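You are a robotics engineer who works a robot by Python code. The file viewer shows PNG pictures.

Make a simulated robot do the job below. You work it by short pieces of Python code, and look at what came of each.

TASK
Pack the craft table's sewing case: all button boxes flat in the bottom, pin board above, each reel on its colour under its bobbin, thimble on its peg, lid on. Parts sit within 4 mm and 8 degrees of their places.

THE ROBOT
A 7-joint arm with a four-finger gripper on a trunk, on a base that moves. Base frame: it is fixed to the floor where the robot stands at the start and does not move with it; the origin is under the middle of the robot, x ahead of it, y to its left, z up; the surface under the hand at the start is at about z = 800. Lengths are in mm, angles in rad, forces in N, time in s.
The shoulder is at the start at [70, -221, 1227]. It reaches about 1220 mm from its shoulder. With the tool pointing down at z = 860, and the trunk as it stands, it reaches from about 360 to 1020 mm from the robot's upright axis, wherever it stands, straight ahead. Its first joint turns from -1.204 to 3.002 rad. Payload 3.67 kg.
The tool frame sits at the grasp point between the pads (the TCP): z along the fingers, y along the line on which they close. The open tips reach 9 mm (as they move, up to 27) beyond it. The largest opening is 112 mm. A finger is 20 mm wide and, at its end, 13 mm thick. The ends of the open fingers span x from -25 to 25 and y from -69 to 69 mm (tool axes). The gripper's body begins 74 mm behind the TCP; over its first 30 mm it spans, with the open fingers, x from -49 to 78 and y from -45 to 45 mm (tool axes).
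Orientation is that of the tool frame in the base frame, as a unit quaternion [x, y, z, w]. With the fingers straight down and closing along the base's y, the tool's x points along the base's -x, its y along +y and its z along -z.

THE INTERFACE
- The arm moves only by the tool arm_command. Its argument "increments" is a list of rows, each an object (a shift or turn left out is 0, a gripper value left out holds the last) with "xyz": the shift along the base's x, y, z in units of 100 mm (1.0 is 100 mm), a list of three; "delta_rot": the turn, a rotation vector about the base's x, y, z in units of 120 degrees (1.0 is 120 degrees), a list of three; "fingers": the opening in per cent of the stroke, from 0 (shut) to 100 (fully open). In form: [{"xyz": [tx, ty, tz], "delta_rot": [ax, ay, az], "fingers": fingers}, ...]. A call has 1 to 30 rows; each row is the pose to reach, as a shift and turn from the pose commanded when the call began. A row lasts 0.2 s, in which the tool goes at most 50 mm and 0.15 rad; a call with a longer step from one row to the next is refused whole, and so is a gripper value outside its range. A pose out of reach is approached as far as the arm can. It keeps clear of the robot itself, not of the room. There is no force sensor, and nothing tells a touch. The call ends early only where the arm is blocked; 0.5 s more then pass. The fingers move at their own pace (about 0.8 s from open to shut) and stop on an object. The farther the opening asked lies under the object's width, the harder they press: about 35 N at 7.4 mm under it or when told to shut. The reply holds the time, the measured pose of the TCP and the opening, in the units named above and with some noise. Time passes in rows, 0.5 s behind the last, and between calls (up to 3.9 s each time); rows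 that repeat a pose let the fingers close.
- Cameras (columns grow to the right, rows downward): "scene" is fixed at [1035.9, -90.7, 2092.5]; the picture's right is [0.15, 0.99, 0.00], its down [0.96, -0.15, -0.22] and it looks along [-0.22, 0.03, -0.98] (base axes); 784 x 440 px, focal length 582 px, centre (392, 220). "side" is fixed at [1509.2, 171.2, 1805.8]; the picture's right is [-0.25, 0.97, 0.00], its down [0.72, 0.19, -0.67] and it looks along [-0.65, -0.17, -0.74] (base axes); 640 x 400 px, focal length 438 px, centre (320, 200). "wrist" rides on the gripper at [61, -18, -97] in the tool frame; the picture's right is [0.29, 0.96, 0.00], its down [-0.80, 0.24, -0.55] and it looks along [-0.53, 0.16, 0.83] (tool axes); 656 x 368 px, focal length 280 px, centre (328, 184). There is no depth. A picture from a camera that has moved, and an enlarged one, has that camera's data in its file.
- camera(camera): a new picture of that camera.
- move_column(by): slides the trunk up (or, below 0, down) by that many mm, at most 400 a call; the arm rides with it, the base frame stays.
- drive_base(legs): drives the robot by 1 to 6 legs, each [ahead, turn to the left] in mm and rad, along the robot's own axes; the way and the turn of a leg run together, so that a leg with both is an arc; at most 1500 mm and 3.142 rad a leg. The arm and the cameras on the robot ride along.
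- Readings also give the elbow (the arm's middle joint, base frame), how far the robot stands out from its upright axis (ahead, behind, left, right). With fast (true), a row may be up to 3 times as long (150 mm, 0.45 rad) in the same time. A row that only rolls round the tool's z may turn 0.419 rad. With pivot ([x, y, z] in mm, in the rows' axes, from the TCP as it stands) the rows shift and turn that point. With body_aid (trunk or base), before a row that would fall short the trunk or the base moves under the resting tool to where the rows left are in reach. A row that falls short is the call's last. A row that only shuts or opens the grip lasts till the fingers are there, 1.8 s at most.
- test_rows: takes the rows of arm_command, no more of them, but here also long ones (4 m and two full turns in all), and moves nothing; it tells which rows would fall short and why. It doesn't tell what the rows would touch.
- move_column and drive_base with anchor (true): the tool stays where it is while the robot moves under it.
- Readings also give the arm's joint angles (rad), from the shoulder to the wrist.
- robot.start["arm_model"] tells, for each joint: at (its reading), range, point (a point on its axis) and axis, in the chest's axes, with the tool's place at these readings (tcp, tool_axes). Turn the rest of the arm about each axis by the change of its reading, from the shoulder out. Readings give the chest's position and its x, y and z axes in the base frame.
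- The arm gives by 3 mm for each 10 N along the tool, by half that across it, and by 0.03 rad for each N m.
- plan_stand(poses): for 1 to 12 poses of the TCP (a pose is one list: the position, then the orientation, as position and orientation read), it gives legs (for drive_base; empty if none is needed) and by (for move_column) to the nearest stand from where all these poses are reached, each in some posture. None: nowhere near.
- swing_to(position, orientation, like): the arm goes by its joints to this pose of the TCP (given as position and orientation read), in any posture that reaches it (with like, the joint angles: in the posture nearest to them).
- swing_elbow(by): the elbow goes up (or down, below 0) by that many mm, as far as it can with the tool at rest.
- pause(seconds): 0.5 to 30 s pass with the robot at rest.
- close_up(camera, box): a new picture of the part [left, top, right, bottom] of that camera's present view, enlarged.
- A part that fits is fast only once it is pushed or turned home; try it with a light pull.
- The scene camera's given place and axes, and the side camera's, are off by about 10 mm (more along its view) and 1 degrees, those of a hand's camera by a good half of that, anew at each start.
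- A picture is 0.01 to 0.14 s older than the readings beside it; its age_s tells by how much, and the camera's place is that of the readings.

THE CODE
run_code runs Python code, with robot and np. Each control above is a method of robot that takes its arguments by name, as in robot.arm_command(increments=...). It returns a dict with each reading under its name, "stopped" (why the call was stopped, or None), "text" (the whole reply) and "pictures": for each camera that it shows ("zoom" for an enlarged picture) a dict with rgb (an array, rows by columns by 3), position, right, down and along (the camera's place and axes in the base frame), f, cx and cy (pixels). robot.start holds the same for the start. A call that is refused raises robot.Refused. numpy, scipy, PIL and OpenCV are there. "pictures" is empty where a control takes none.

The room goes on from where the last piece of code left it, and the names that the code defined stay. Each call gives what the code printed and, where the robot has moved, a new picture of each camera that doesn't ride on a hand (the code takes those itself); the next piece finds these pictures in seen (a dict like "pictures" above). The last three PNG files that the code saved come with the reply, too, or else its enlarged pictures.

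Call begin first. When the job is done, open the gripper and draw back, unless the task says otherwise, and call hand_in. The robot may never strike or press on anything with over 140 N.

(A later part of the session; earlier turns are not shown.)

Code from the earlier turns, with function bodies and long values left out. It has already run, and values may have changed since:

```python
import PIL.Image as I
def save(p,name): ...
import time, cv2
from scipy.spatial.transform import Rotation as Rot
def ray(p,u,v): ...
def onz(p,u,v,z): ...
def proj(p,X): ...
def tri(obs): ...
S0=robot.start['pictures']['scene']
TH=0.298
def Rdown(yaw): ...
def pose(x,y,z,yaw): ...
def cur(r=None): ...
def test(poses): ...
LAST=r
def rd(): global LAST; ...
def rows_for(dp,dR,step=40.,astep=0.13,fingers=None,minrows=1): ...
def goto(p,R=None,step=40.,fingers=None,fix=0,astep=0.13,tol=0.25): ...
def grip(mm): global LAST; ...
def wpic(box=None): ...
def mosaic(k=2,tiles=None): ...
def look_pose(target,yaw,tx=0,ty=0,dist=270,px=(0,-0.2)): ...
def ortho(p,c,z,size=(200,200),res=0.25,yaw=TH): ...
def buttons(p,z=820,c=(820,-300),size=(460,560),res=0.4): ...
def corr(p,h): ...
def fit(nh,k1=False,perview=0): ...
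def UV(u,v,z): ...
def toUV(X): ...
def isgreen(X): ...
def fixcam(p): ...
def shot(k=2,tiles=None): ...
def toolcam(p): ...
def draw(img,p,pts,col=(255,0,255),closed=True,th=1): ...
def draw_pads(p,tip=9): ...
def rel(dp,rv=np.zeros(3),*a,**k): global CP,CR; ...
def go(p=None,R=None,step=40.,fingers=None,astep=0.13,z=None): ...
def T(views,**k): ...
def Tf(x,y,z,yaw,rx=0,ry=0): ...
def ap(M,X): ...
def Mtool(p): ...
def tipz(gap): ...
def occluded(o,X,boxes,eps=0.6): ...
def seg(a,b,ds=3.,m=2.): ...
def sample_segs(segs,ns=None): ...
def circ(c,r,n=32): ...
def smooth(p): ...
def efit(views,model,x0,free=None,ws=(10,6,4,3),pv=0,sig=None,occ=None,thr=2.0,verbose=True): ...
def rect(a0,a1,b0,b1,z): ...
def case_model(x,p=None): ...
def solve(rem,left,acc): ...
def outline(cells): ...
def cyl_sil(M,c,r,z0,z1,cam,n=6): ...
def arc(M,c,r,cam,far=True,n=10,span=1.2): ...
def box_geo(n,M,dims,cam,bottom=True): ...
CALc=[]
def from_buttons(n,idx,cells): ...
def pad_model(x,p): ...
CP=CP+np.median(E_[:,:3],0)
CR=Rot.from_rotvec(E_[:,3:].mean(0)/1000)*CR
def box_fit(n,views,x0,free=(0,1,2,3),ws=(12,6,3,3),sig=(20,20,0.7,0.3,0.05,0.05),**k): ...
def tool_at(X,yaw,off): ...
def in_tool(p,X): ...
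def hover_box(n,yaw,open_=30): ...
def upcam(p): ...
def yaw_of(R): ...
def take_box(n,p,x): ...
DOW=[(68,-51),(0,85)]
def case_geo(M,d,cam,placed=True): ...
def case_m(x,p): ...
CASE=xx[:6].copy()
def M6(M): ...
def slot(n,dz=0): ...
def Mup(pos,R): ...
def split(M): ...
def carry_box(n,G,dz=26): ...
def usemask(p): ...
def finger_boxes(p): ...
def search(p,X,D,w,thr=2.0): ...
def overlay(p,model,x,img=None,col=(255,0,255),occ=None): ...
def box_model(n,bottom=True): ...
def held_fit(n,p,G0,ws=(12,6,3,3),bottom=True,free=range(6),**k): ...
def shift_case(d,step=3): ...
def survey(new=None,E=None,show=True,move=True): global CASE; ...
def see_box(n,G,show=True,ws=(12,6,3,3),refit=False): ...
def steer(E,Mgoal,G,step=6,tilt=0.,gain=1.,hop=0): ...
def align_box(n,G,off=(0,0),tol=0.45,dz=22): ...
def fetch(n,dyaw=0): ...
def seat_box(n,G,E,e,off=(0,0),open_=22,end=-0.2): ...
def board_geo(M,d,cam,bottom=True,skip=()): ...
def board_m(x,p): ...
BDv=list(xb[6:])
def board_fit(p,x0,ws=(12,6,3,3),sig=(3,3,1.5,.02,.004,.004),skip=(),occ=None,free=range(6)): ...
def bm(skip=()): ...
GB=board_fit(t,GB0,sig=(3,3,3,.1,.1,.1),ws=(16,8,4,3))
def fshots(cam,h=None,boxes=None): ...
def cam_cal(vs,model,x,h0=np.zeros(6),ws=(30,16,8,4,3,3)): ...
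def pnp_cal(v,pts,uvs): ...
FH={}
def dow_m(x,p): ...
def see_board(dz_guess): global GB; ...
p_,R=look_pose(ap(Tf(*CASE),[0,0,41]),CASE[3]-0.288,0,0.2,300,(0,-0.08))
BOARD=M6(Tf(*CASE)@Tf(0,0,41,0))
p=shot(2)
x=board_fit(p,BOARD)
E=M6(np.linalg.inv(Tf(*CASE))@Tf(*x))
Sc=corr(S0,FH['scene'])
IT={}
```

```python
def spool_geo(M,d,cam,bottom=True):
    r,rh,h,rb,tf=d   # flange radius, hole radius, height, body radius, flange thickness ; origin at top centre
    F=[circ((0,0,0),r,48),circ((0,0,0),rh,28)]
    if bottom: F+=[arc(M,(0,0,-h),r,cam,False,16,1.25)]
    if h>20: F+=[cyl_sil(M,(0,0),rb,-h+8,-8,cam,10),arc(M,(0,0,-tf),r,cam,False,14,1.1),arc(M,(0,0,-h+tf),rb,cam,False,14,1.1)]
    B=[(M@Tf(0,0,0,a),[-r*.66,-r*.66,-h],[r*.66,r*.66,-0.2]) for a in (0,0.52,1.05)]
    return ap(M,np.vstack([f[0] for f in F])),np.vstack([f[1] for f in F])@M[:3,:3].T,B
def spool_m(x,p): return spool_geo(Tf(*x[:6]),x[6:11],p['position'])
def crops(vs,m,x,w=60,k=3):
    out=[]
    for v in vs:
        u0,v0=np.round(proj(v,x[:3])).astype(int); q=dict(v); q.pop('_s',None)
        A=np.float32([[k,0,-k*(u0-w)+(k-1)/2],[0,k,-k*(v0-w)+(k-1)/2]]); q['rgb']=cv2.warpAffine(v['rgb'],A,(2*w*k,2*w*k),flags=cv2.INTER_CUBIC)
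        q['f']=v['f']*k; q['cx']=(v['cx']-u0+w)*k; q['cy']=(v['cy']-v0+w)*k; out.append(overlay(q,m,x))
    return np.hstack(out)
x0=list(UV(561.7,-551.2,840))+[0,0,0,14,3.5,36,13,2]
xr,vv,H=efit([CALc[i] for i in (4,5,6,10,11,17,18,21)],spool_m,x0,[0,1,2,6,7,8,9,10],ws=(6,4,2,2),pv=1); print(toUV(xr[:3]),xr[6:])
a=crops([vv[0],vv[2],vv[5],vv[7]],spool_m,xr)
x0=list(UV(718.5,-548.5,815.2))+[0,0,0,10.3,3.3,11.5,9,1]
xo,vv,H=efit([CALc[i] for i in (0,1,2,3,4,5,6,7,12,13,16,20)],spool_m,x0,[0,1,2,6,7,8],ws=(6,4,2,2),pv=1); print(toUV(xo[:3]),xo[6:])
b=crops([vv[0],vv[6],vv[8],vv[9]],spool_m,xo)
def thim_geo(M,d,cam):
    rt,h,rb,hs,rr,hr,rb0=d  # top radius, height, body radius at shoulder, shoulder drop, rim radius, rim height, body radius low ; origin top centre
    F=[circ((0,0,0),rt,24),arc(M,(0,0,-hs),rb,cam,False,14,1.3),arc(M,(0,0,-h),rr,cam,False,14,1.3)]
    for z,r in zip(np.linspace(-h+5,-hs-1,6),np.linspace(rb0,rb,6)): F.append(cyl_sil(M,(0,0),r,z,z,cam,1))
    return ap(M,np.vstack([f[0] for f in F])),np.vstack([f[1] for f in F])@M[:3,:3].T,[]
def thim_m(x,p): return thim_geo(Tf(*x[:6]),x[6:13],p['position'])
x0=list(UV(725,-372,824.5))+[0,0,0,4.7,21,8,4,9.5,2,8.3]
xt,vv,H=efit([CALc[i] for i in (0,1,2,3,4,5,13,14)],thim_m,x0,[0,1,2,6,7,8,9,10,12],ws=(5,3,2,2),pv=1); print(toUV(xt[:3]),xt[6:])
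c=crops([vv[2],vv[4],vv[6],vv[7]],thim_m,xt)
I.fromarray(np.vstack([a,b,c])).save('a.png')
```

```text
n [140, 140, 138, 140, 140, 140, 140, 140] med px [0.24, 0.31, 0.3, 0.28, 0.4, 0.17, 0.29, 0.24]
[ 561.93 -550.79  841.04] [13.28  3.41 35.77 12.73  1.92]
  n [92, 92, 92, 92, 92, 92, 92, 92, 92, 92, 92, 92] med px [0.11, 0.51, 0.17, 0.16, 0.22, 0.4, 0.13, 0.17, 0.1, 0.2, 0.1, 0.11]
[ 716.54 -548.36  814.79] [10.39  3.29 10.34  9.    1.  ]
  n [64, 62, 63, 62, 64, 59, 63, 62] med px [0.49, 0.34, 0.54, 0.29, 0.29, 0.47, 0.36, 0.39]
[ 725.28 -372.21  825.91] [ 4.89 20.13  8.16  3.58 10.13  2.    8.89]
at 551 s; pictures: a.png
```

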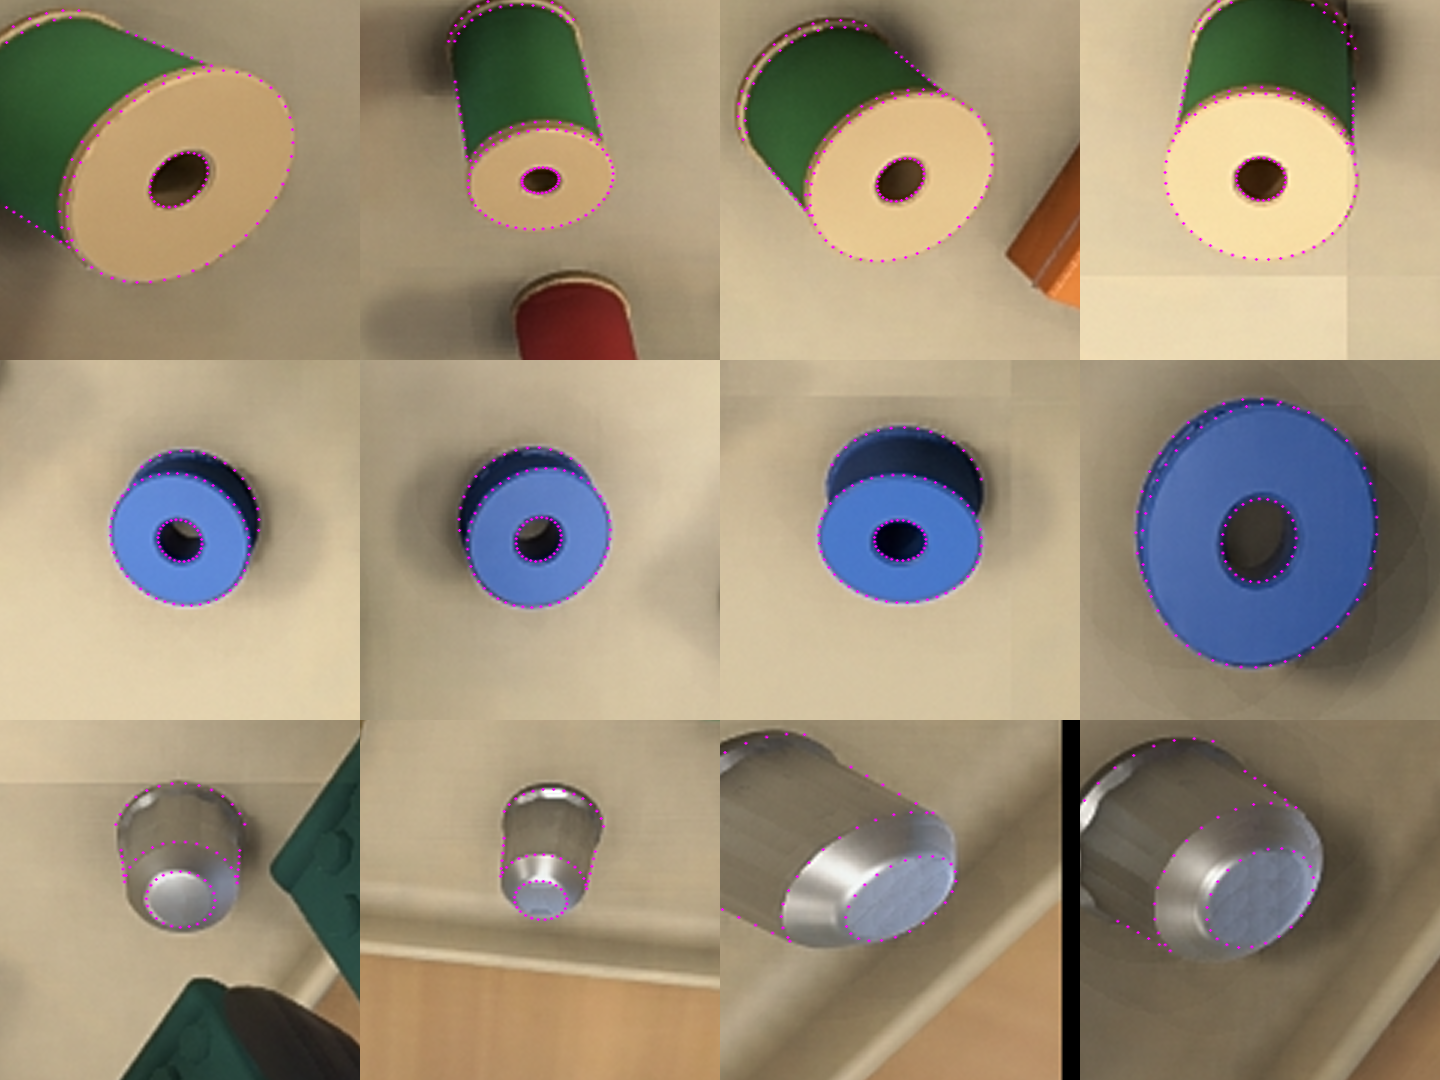

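```python
RD=[13.3,3.41,37.3,12.7,1.9]; OD=[10.39,3.3,11.0,9,1]; TD=list(xt[6:])
go(UV(700,-300,1000),TH)
TV=[]
for yaw,u,v in ((TH+2.2,520,-400),(TH+1.3,490,-420),(TH+3.0,545,-370)):
    go(UV(560,-400,960),yaw,fingers=100); print(go(UV(u,v,885),step=20),LAST['joint angles']); TV.append(shot(2))
for v,n in zip(TV,'abc'): save(v,n+'.png')
```

```text
[-1.32  1.09 -0.3   2.53  1.26 -1.17] [2.37, 0.836, -0.061, 2.381, -1.955, -0.552, -0.756]
[-0.22 -0.18 -1.    2.79  2.87  1.08] [2.461, 1.007, -0.122, 2.424, -1.991, -0.681, 0.054]
[-1.41 -0.22 -1.   -1.99 -0.16 -4.24] [2.307, 0.595, -0.054, 2.346, -1.948, -0.372, -1.395]
at 575 s; pictures: scene, side, a.png, b.png, c.png
```

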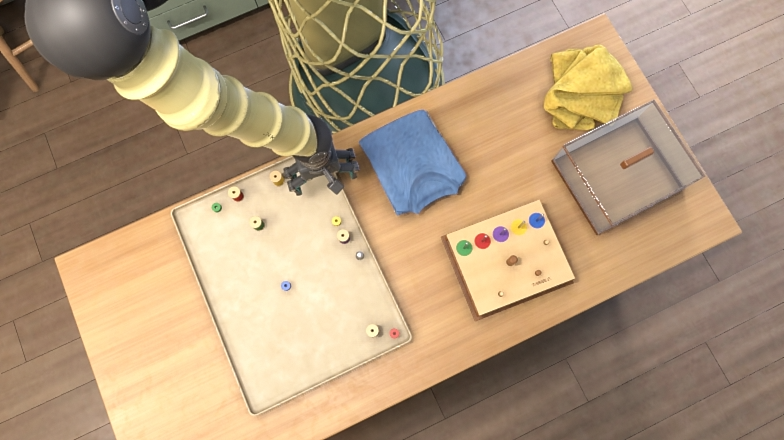

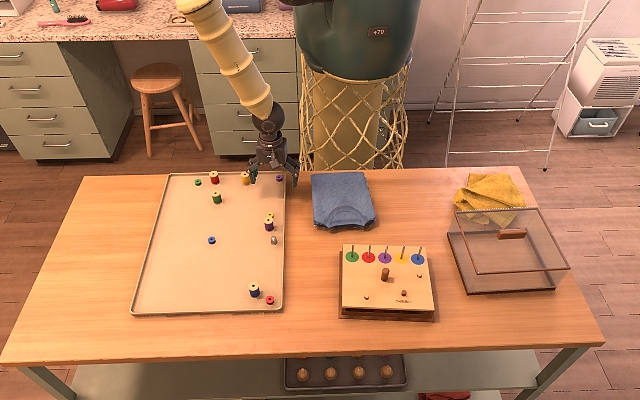

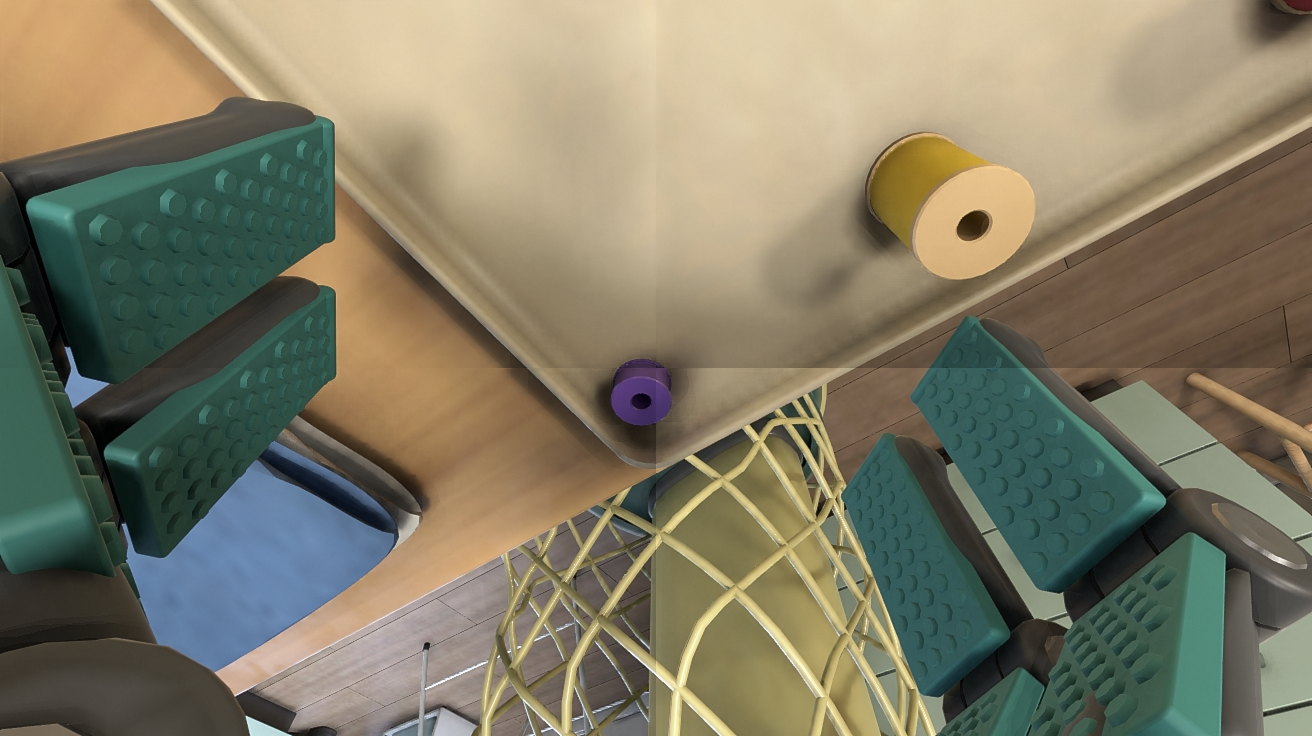

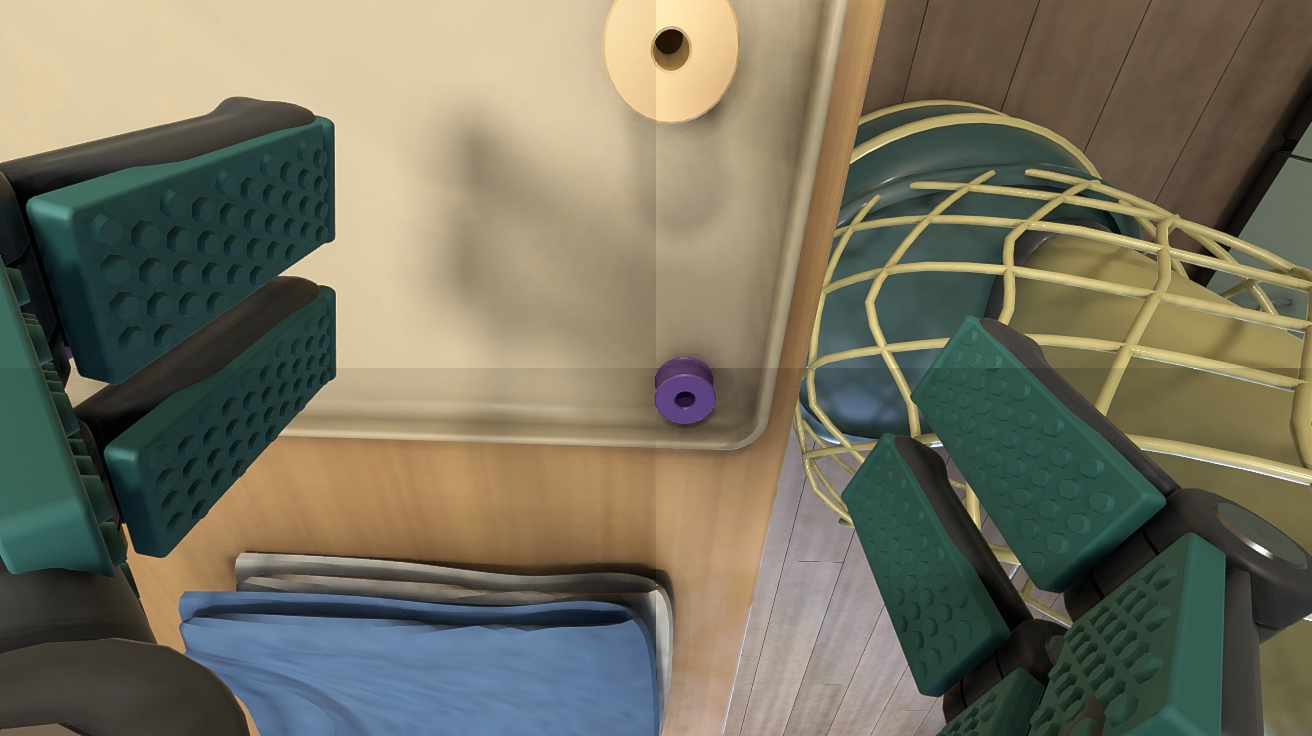

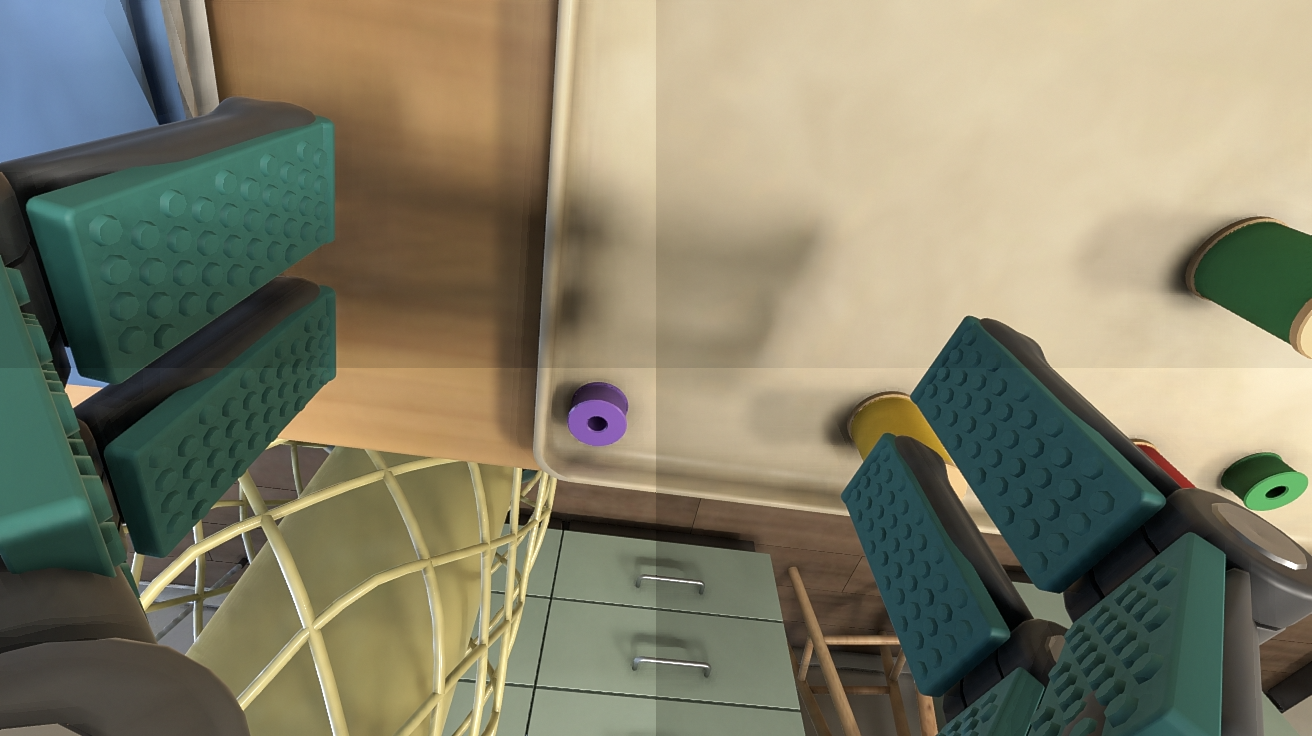

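```python
x0=list(UV(473,-362,814.8))+[0,0,0]+OD
xp,TVc,H=efit(TV+[CALc[21]],spool_m,x0,[0,1,2,8],ws=(12,6,3,2),pv=1); print(toUV(xp[:3]),xp[6:])
for z in (808,812,816,820):
    print(z,'right rim v',[round(float(toUV(onz(TVc[i],u,v,z))[1]),1) for i,u,v in ((0,450,296),(1,600,446),(2,546,250))],'near rim u',[round(float(toUV(onz(TVc[i],u,v,z))[0]),1) for i,u,v in ((0,800,398),(1,810,200),(2,700,495))])
rows=[]
for v in TVc:
    im,W=ortho(v,xp[:3],815,(90,90),0.2); im=im.copy()
    for k in range(-4,5):
        cv2.line(im,(225+50*k,0),(225+50*k,12),(255,0,0),1); cv2.line(im,(438,225+50*k),(450,225+50*k),(255,0,0),1)
    rows.append(im)
I.fromarray(np.vstack([np.hstack(rows[:2]),np.hstack(rows[2:])])).save('a.png')
```

```text
n [92, 92, 92, 92] med px [0.14, 0.13, 0.12, 0.21]
[ 474.16 -363.22  814.9 ] [10.39  3.3  10.56  9.    1.  ]
808 right rim v [-336.4, -335.2, -341.2] near rim u [438.4, 442.6, 438.3]
812 right rim v [-338.9, -338.7, -341.8] near rim u [441.5, 443.7, 442.4]
816 right rim v [-341.4, -342.3, -342.4] near rim u [444.6, 444.8, 446.5]
820 right rim v [-343.9, -345.9, -343.0] near rim u [447.8, 445.9, 450.6]
at 575 s; pictures: a.png
```

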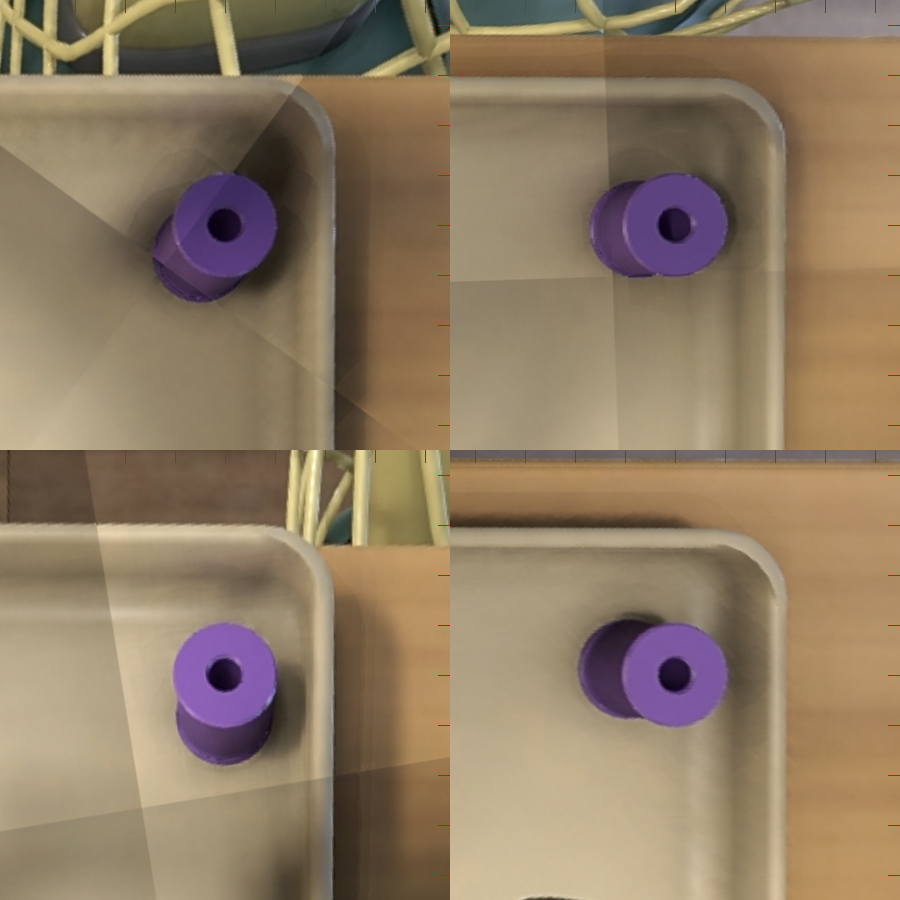

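```python
ZTOP={'R':841.0,'B':814.8,'t':825.9}
for n in IT: IT[n]=IT[n]+UV(-2.5,0,0); IT[n][2]=ZTOP[n[0]]
IT['Bpurple']=xp[:3].copy(); IT['thimble']=xt[:3].copy()
def item_m(n,bottom=True):
    if n[0]=='t': return lambda x,p: thim_geo(Tf(*x[:6]),TD,p['position'])
    return lambda x,p: spool_geo(Tf(*x[:6]),RD if n[0]=='R' else OD,p['position'],bottom)
def item_fit(n,p,X,ws=(16,8,4,3),free=(0,1)):
    x,_,_=efit([p],item_m(n),np.r_[X,0,0,0],free,ws=ws,sig=[20,20,0.3,1,1,1]); return x[:3]
def hover_item(n,yaw,open_,off=(0,0),zs=(45,7),zsafe=935):
    X=IT[n]; t=tipz(open_)
    if CP[2]<zsafe: go(z=zsafe)
    go(tool_at([X[0],X[1],CP[2]],yaw,[*off,0]),yaw,fingers=open_/1.118)
    for k,dz in enumerate(zs):
        go(tool_at(X+[0,0,dz],yaw,[*off,t]),yaw,step=25 if k==0 else 12)
        p=shot(2); X2=item_fit(n,p,X,ws=(24,12,6,3,3) if k==0 else (12,6,3,3)); print(n,'moved',X2-X,'in tool',in_tool(p,X2))
        if np.linalg.norm(X2-X)>6 or k==len(zs)-1: I.fromarray(overlay(p,item_m(n),np.r_[X2,0,0,0])).save('a.png')
        if np.linalg.norm(X2-X)>6: raise RuntimeError('far')
        X=X2
    IT[n]=X; return p,X
def held_item(n,p,G0,free=(0,1,2,4,5),ws=(10,5,3,3)):
    t=upcam(p); x,_,_=efit([t],item_m(n),G0,free,ws=ws,sig=[.3,.3,2,1,.02,.02]); return x,t
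def take_item(n,p,X,ztool,close,off=(0,0),lift=14):
    k=in_tool(p,X); go(CP+CR.apply(k-[*off,ztool]),step=6)
    print('gap',grip(close)); rd(); go(CP+[0,0,lift],step=6)
    p=shot(2); G0=np.array([0.1-off[0],-0.25+off[1],-ztool,0,0,0])
    Ga,t=held_item(n,p,G0); print('free ',Ga[:3],np.round(Ga[4:]*1000,1),LAST['finger_gap'])
    Gb,t=held_item(n,p,G0,free=(1,2)); print('fixed',Gb[:3])
    I.fromarray(overlay(t,item_m(n),Gb)[150:560,400:900]).resize((1000,820)).save('b.png')
    return Ga,Gb
go(z=960); go(UV(620,-500,960),TH)
p,X=hover_item('Rgreen',TH,40)
Ga,Gb=take_item('Rgreen',p,X,3.0,16)
```

```text
n [140] med px [0.88]
Rgreen moved [-0.24 -0.35  0.  ] in tool [-0.4  -0.7  70.59]
  n [140] med px [0.57]
Rgreen moved [1.16 0.35 0.  ] in tool [-0.88 -1.34 31.49]
gap 25.0
  n [110] med px [0.32]
free  [-0.55 -0.4  -2.45] [ 0.8 -4.2] 25.0
  n [111] med px [0.93]
fixed [ 0.1  -0.12 -3.26]
at 596 s; pictures: scene, side, a.png, b.png
```

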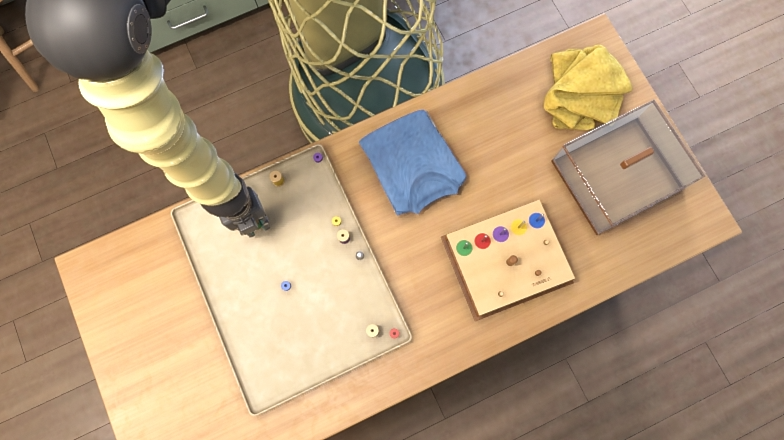

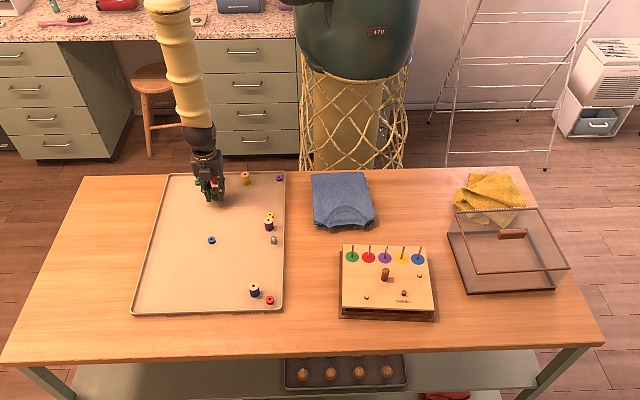

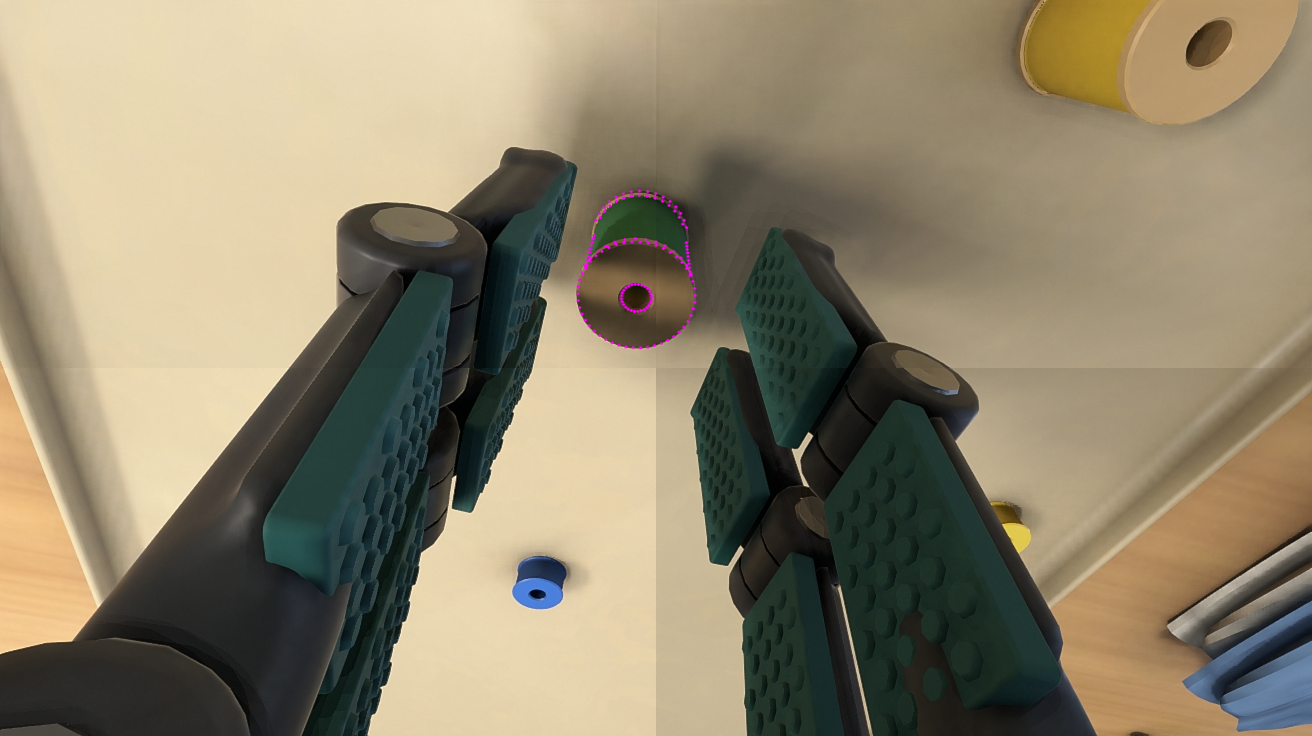

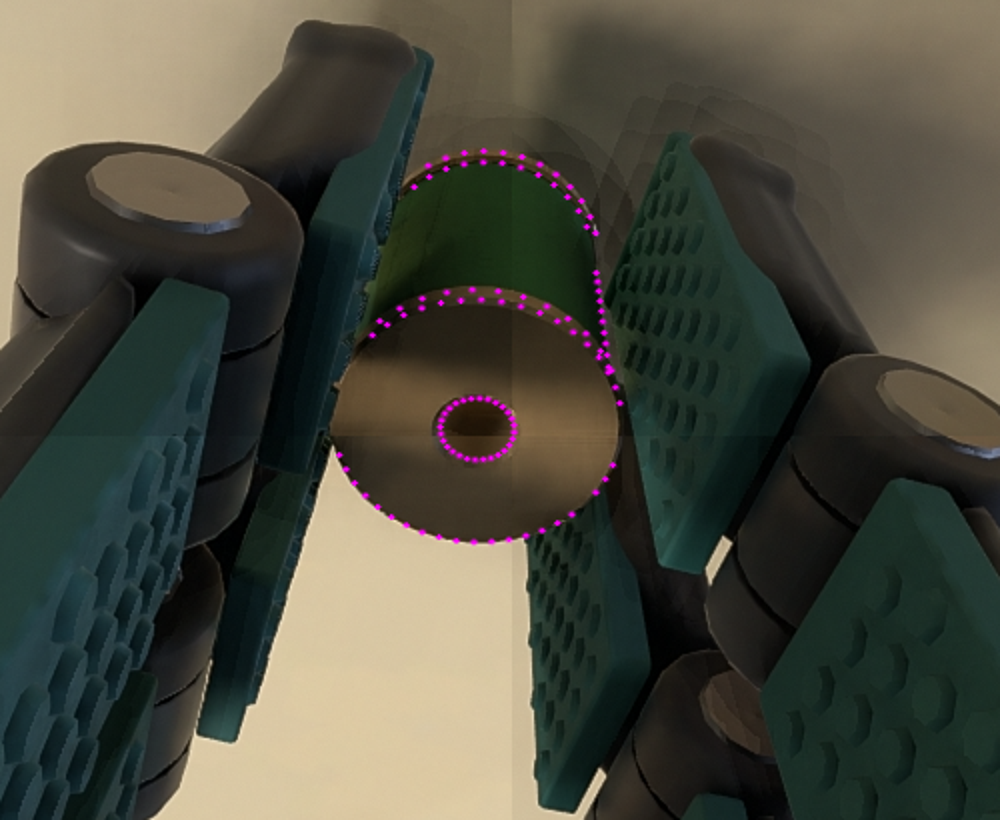

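```python
RD=[13.4,3.5,37.7,12.75,2.0]
COL={'green':0,'red':1,'purple':2,'yellow':3,'blue':4}
HT={'R':38.0,'B':11.5,'t':22.5}; RAD={'R':13.5,'B':10.5,'t':9}
ON={}
def pin_xy(n): return np.array([BDv[13],BDv[14]]) if n[0]=='t' else np.array([BDv[4],(COL[n[1:]]-2)*BDv[5]])
def cyl_boxes(M,r,h): return [(M@Tf(0,0,0,a),[-r*.95,-r*.42,-h],[r*.95,r*.42,0]) for a in np.arange(4)*np.pi/4]
def board_full(x,p):
    M=Tf(*x[:6]); X,D,B=board_geo(M,BDv,p['position'],False); B=list(B)
    for a,b in DOW: B+=cyl_boxes(M@Tf(a,b,13,0),5.3,13)
    for n,zt in ON.items(): B+=cyl_boxes(M@Tf(*pin_xy(n),zt,0),RAD[n[0]]+1.2,HT[n[0]])
    return X,D,B
def see_item(n,G,show=True,ws=(10,5,3,3)):
    p=shot(2); G2,t=held_item(n,p,G,free=(1,2),ws=(5,3,3))
    Mi=Mup(p['tcp'],p['Rt'])@Tf(*G); occ=cyl_boxes(Mi,RAD[n[0]]+1,HT[n[0]])
    x,_,_=efit([p],board_full,BOARD,ws=ws,sig=[3,3,1.5,.01,.003,.003],occ=occ)
    E=M6(np.linalg.inv(Tf(*x))@Mi@Tf(0,0,-HT[n[0]],0)); e=E[:3]-[*pin_xy(n),0]
    print('slip',(G2-G)[1:3],'| board seen',x[:3]-BOARD[:3],np.round((x[3:]-BOARD[3:])*1000,1),'| bottom-pin',e,np.round(E[4:]*1000,1))
    if show:
        img=overlay(p,board_full,x,occ=occ,col=(0,255,0)); I.fromarray(overlay(t,item_m(n),G2,img)).save('a.png')
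    return E,e,G2
def steer_item(n,G,E,z,gain=1.,tilt=0.,hop=0,step=4):
    Gb=M6(Tf(*G)@Tf(0,0,-HT[n[0]],0)); return steer(E,Tf(*pin_xy(n),z,E[3]),Gb,step=step,tilt=tilt,gain=gain,hop=hop)
def carry_item(n,G,side,z):
    yaw=CASE[3]+side*np.pi/2; X=ap(Tf(*BOARD),[*pin_xy(n),z+HT[n[0]]]); pos=X-Rot.from_euler('z',yaw).apply(G[:3])
    zt=max(pos[2]+20,985); go(z=zt,step=30); go([pos[0],pos[1],zt],yaw,step=35); go(pos,yaw,step=10)
def align_item(n,G,z,tol=0.3):
    E,e,G2=see_item(n,G)
    for i in range(7):
        if np.hypot(*e[:2])<tol and e[2]<z+1.5 and np.abs(E[4:]).max()<0.008: break
        steer_item(n,G,E,z,gain=1 if i==0 else 0.7,tilt=0.7 if np.abs(E[4:]).max()>0.005 else 0,hop=10); E,e,G2=see_item(n,G)
    return E,e
BOARD=M6(Tf(*CASE)@Tf(0,0,41,-0.002))
G=Gb.copy(); carry_item('Rgreen',G,1,64); E,e=align_item('Rgreen',G,59)
save(fshots('side',boxes=[[325,205,432,272]])[0],'b.png')
```

```text
n [109] med px [0.57]
  n [282] med px [0.2]
slip [-0.   -0.13] | board seen [ 2.16 -0.69  1.13] [1.2 1.3 6.5] | bottom-pin [-0.73  1.4  60.97] [ 3.9 -5.5]
  n [110] med px [0.56]
  n [279] med px [0.19]
slip [ 0.   -0.17] | board seen [0.94 0.29 1.3 ] [2.4 0.8 6.6] | bottom-pin [-0.11 -0.91 59.32] [-3.9 -2.3]
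  n [109] med px [0.57]
  n [278] med px [0.18]
slip [-0.   -0.17] | board seen [-0.16 -0.63  1.3 ] [ 3.3 -0.4  7. ] | bottom-pin [-0.72 -0.82 58.72] [-4.2 -2.1]
  n [109] med px [0.56]
  n [281] med px [0.18]
slip [-0.01 -0.14] | board seen [-1.06 -0.12  2.59] [5.5 1.1 8.3] | bottom-pin [ 0.14  0.72 59.86] [-4.1 -2. ]
  n [109] med px [0.56]
  n [280] med px [0.19]
slip [-0.01 -0.12] | board seen [-0.77  0.81  2.12] [3.1 0.8 7.8] | bottom-pin [ 0.19 -0.38 58.  ] [-3.9 -2.4]
  n [110] med px [0.56]
  n [283] med px [0.21]
slip [-0.01 -0.13] | board seen [-0.22 -0.73  1.67] [2.5 1.7 6.1] | bottom-pin [ 0.18  0.25 59.88] [-4.  -2.2]
  n [109] med px [0.57]
  n [280] med px [0.18]
slip [-0.01 -0.17] | board seen [-0.93  0.26  0.54] [ 3.  -0.1  6.6] | bottom-pin [-0.24 -0.03 58.83] [-4.1 -2.2]
at 627 s; pictures: scene, side, a.png, b.png
```

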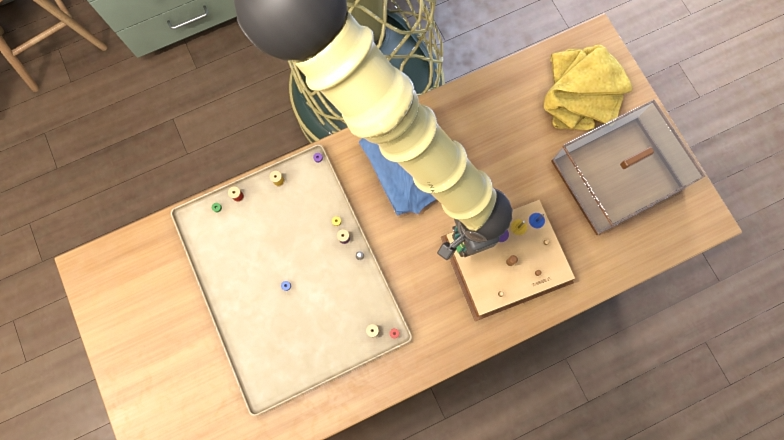

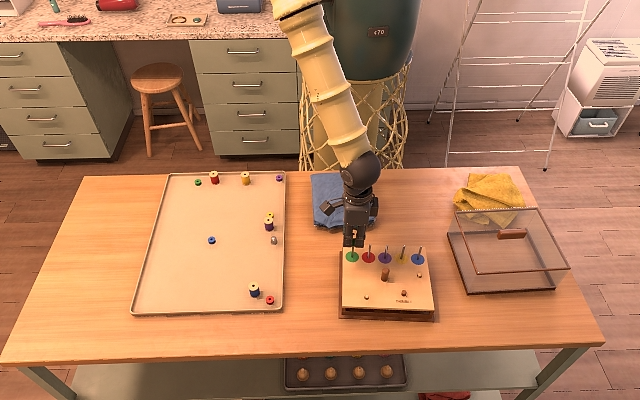

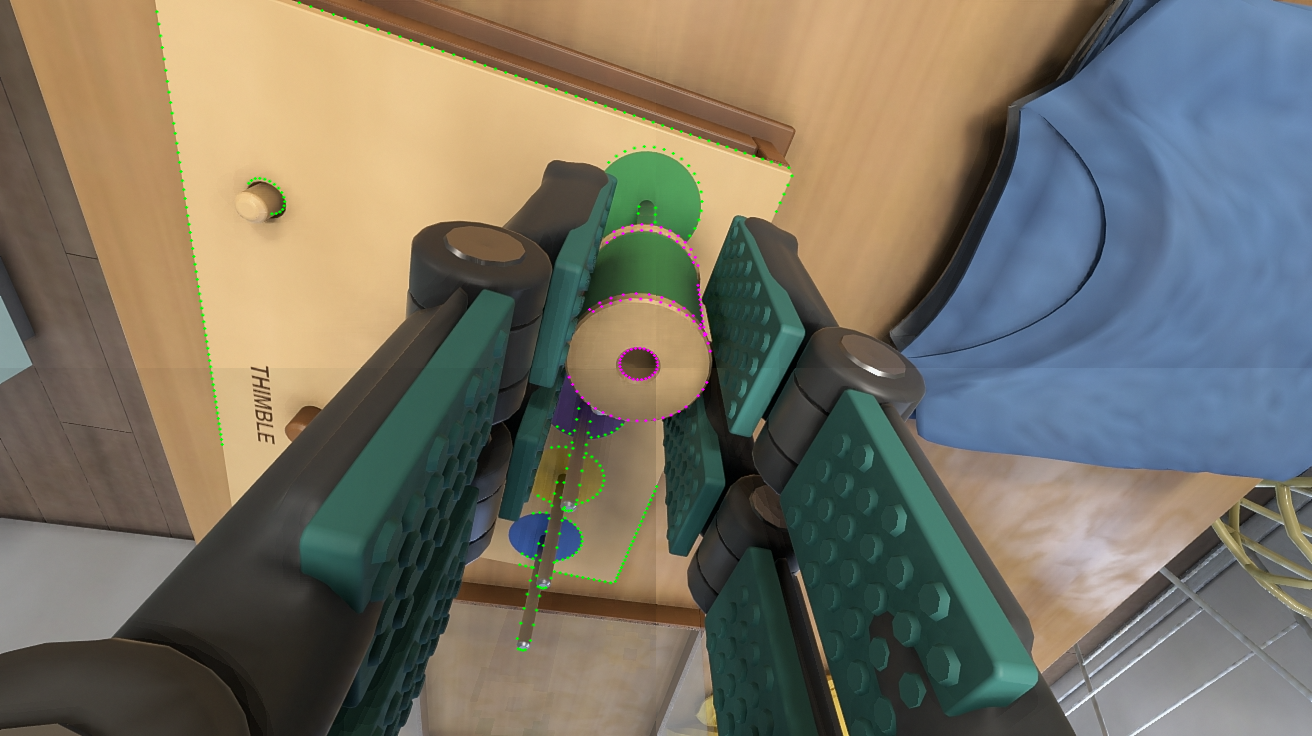

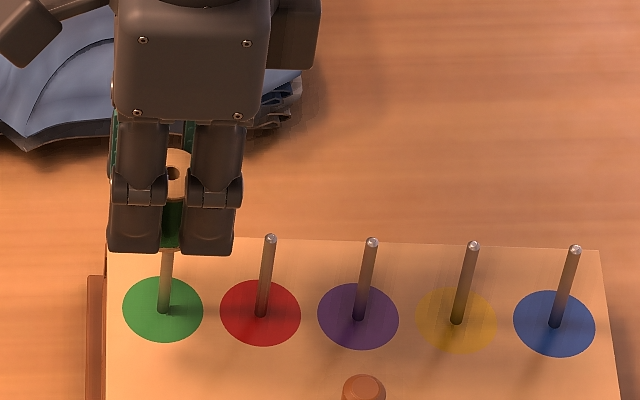

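```python
def board_full(x,p):
    M=Tf(*x[:6]); X,D,B=board_geo(M,BDv,p['position'],False); B=list(B); o=ap(np.linalg.inv(M),p['position']); A,Bh=BDv[:2]
    for s in (-1,1):
        if s*o[0]>A-4: B.append((M,[s*A-1.5,-Bh,0],[s*A+1.5,Bh,2]))
        if s*o[1]>Bh-4: B.append((M,[-A,s*Bh-1.5,0],[A,s*Bh+1.5,2]))
    for a,b in DOW: B+=cyl_boxes(M@Tf(a,b,13,0),5.3,13)
    for n,zt in ON.items(): B+=cyl_boxes(M@Tf(*pin_xy(n),zt,0),RAD[n[0]]+1.2,HT[n[0]])
    F=[circ((BDv[4],(k-2)*BDv[5],0),BDv[6],71) for k in range(5)]
    return np.vstack([X]+[ap(M,f[0]) for f in F]),np.vstack([D]+[f[1]@M[:3,:3].T for f in F]),B
E,e,G2=see_item('Rgreen',G)
```

```text
n [109] med px [0.57]
  n [373] med px [0.1]
slip [-0.01 -0.17] | board seen [-1.33  1.67  0.09] [ 1.9 -1.2  0.9] | bottom-pin [ 0.26 -1.69 59.36] [-1.8  3.2]
at 627 s; pictures: a.png
```

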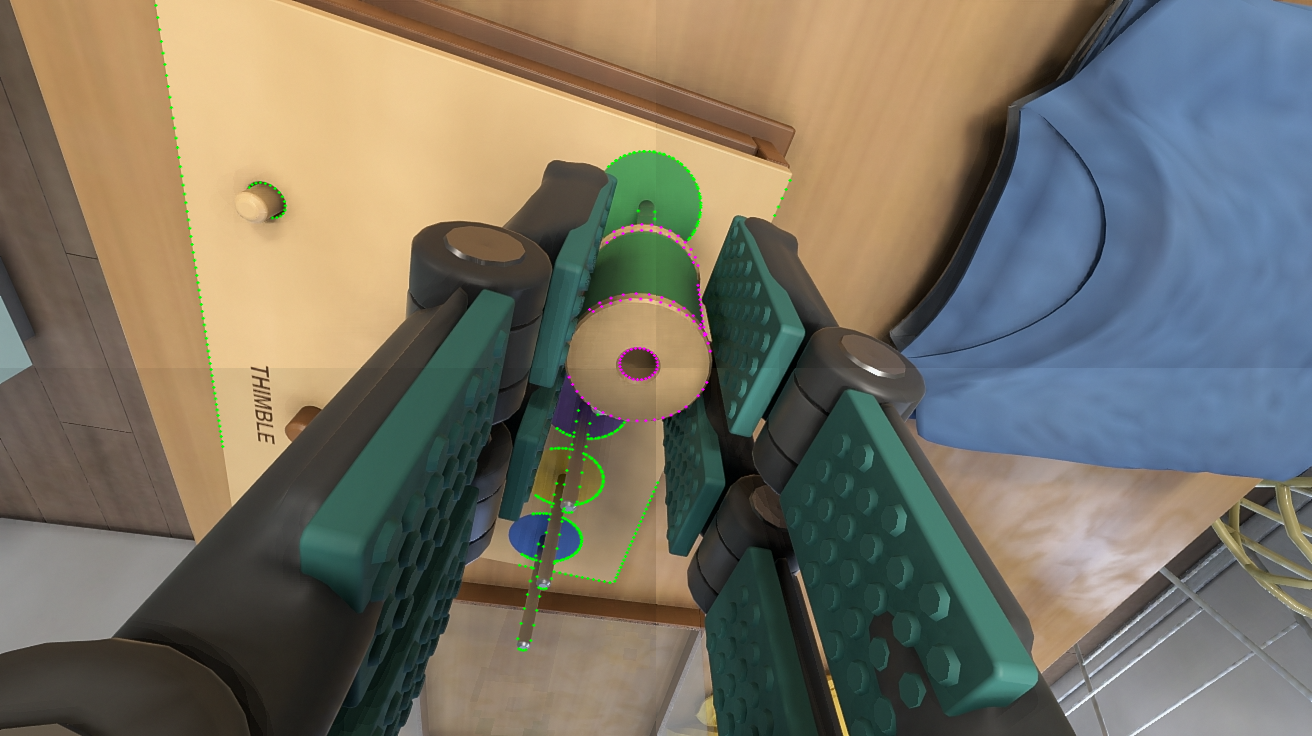

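```python
E,e=align_item('Rgreen',G,59,tol=0.4)
def lower_item(n,G,E,z,gain=0.3,step=2):
    steer_item(n,G,E,z,gain=gain,step=step); E,e,G2=see_item(n,G)
    if e[2]-z>1.9 or abs(G2[2]-G[2])>0.9: raise RuntimeError('contact?')
    return E,e
E,e=lower_item('Rgreen',G,E,51,gain=0,step=1.2)
```

```text
n [109] med px [0.57]
  n [373] med px [0.1]
slip [-0.01 -0.17] | board seen [-1.33  1.67  0.09] [ 1.9 -1.2  0.8] | bottom-pin [ 0.27 -1.69 59.36] [-1.8  3.2]
  n [109] med px [0.56]
  n [365] med px [0.08]
slip [-0.01 -0.11] | board seen [-0.02  1.5   1.04] [1.9 0.6 1.5] | bottom-pin [-0.98  0.17 58.29] [-1.6  2.9]
  n [110] med px [0.56]
  n [377] med px [0.1]
slip [-0.02 -0.1 ] | board seen [-1.05  1.17  1.55] [ 0.9 -0.9  1.7] | bottom-pin [ 0.86 -0.22 59.15] [-1.7  3.4]
  n [110] med px [0.55]
  n [375] med px [0.09]
slip [-0.02 -0.1 ] | board seen [0.01 1.16 2.01] [ 0.6 -0.2  1.4] | bottom-pin [ 0.1   0.09 59.39] [-1.8  3.2]
  n [110] med px [0.57]
  n [381] med px [0.1]
slip [-0.02 -0.11] | board seen [-0.8   1.12  0.93] [1.4 1.4 1.9] | bottom-pin [ 0.7   0.53 50.82] [-1.7  3.3]
at 640 s; pictures: scene, side, a.png
```

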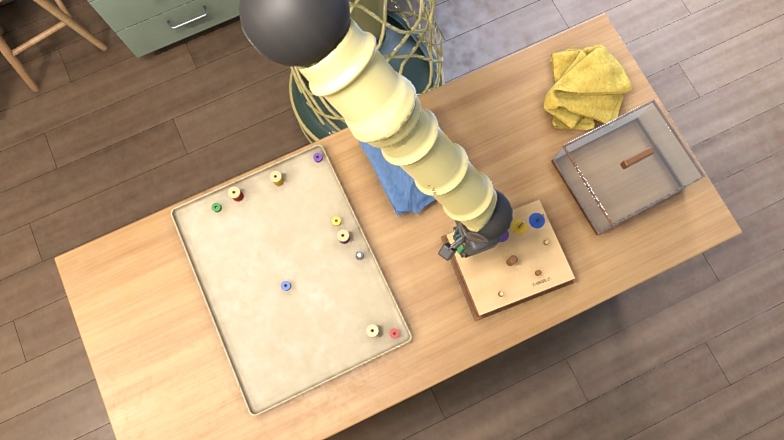

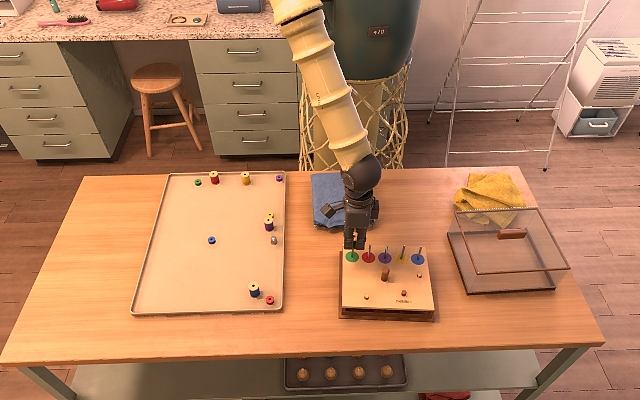

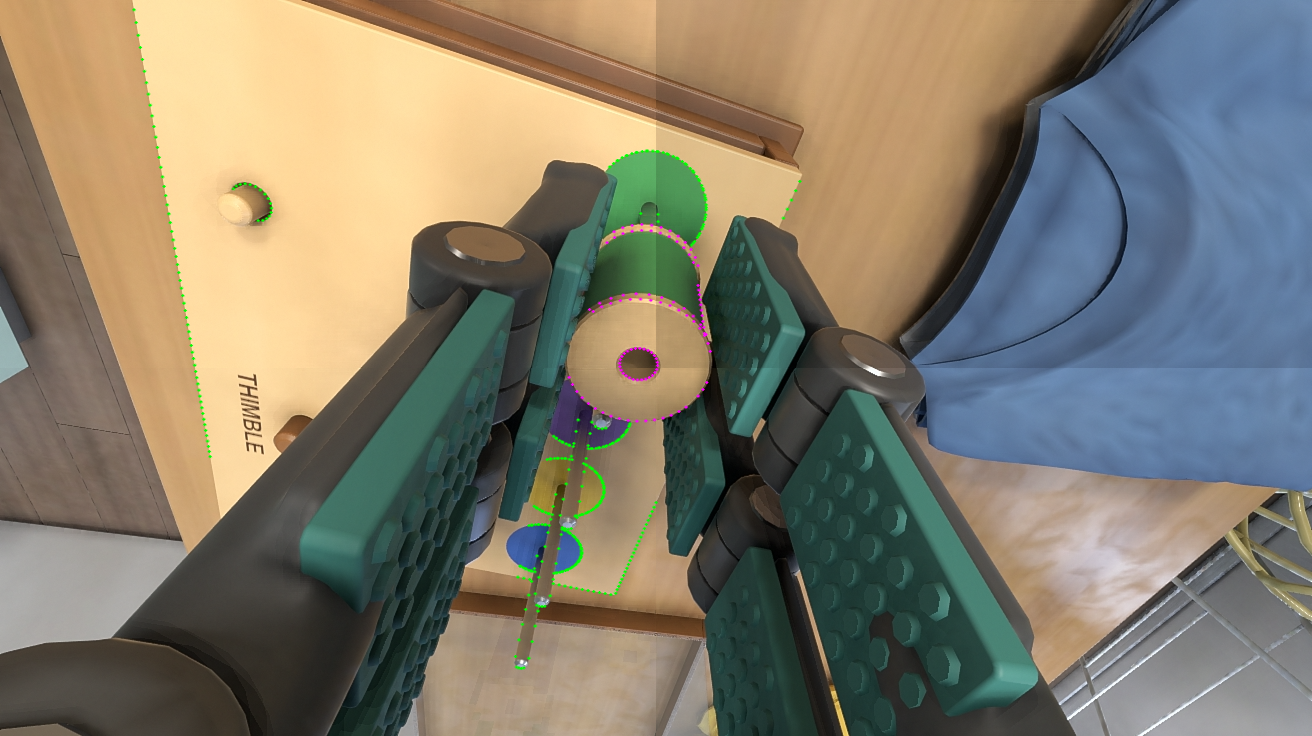

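```python
def release_item(n,open_,up=75):
    print('open',grip(open_)); rd(); go(CP+[0,0,up],step=10)
for z in (36,20,6,0.1): E,e=lower_item('Rgreen',G,E,z,gain=0.5,step=2.5)
release_item('Rgreen',34); ON['Rgreen']=38
save(fshots('side',boxes=[[325,215,432,282]])[0],'b.png')
```

```text
n [110] med px [0.57]
  n [389] med px [0.09]
slip [-0.   -0.15] | board seen [-0.4   1.41  0.78] [2.1 0.2 1.2] | bottom-pin [ 0.01 -0.06 36.29] [-1.8  3.3]
  n [110] med px [0.55]
  n [395] med px [0.09]
slip [-0.02 -0.08] | board seen [-0.75  0.32  1.53] [1.1 1.6 0.7] | bottom-pin [-0.44 -0.16 19.45] [-1.7  3.3]
  n [104] med px [0.54]
  n [382] med px [0.12]
slip [-0.02 -0.26] | board seen [-0.69  1.75  1.99] [1.3 0.7 0.3] | bottom-pin [0.22 0.02 6.05] [-1.7  3. ]
  n [103] med px [0.44]
  n [376] med px [0.11]
slip [-0.01 -0.28] | board seen [-1.13  1.72  0.69] [ 2.4 -1.1  1.4] | bottom-pin [-0.26 -0.13  0.45] [-2.   2.9]
open 33.9
at 654 s; pictures: scene, side, a.png, b.png
```

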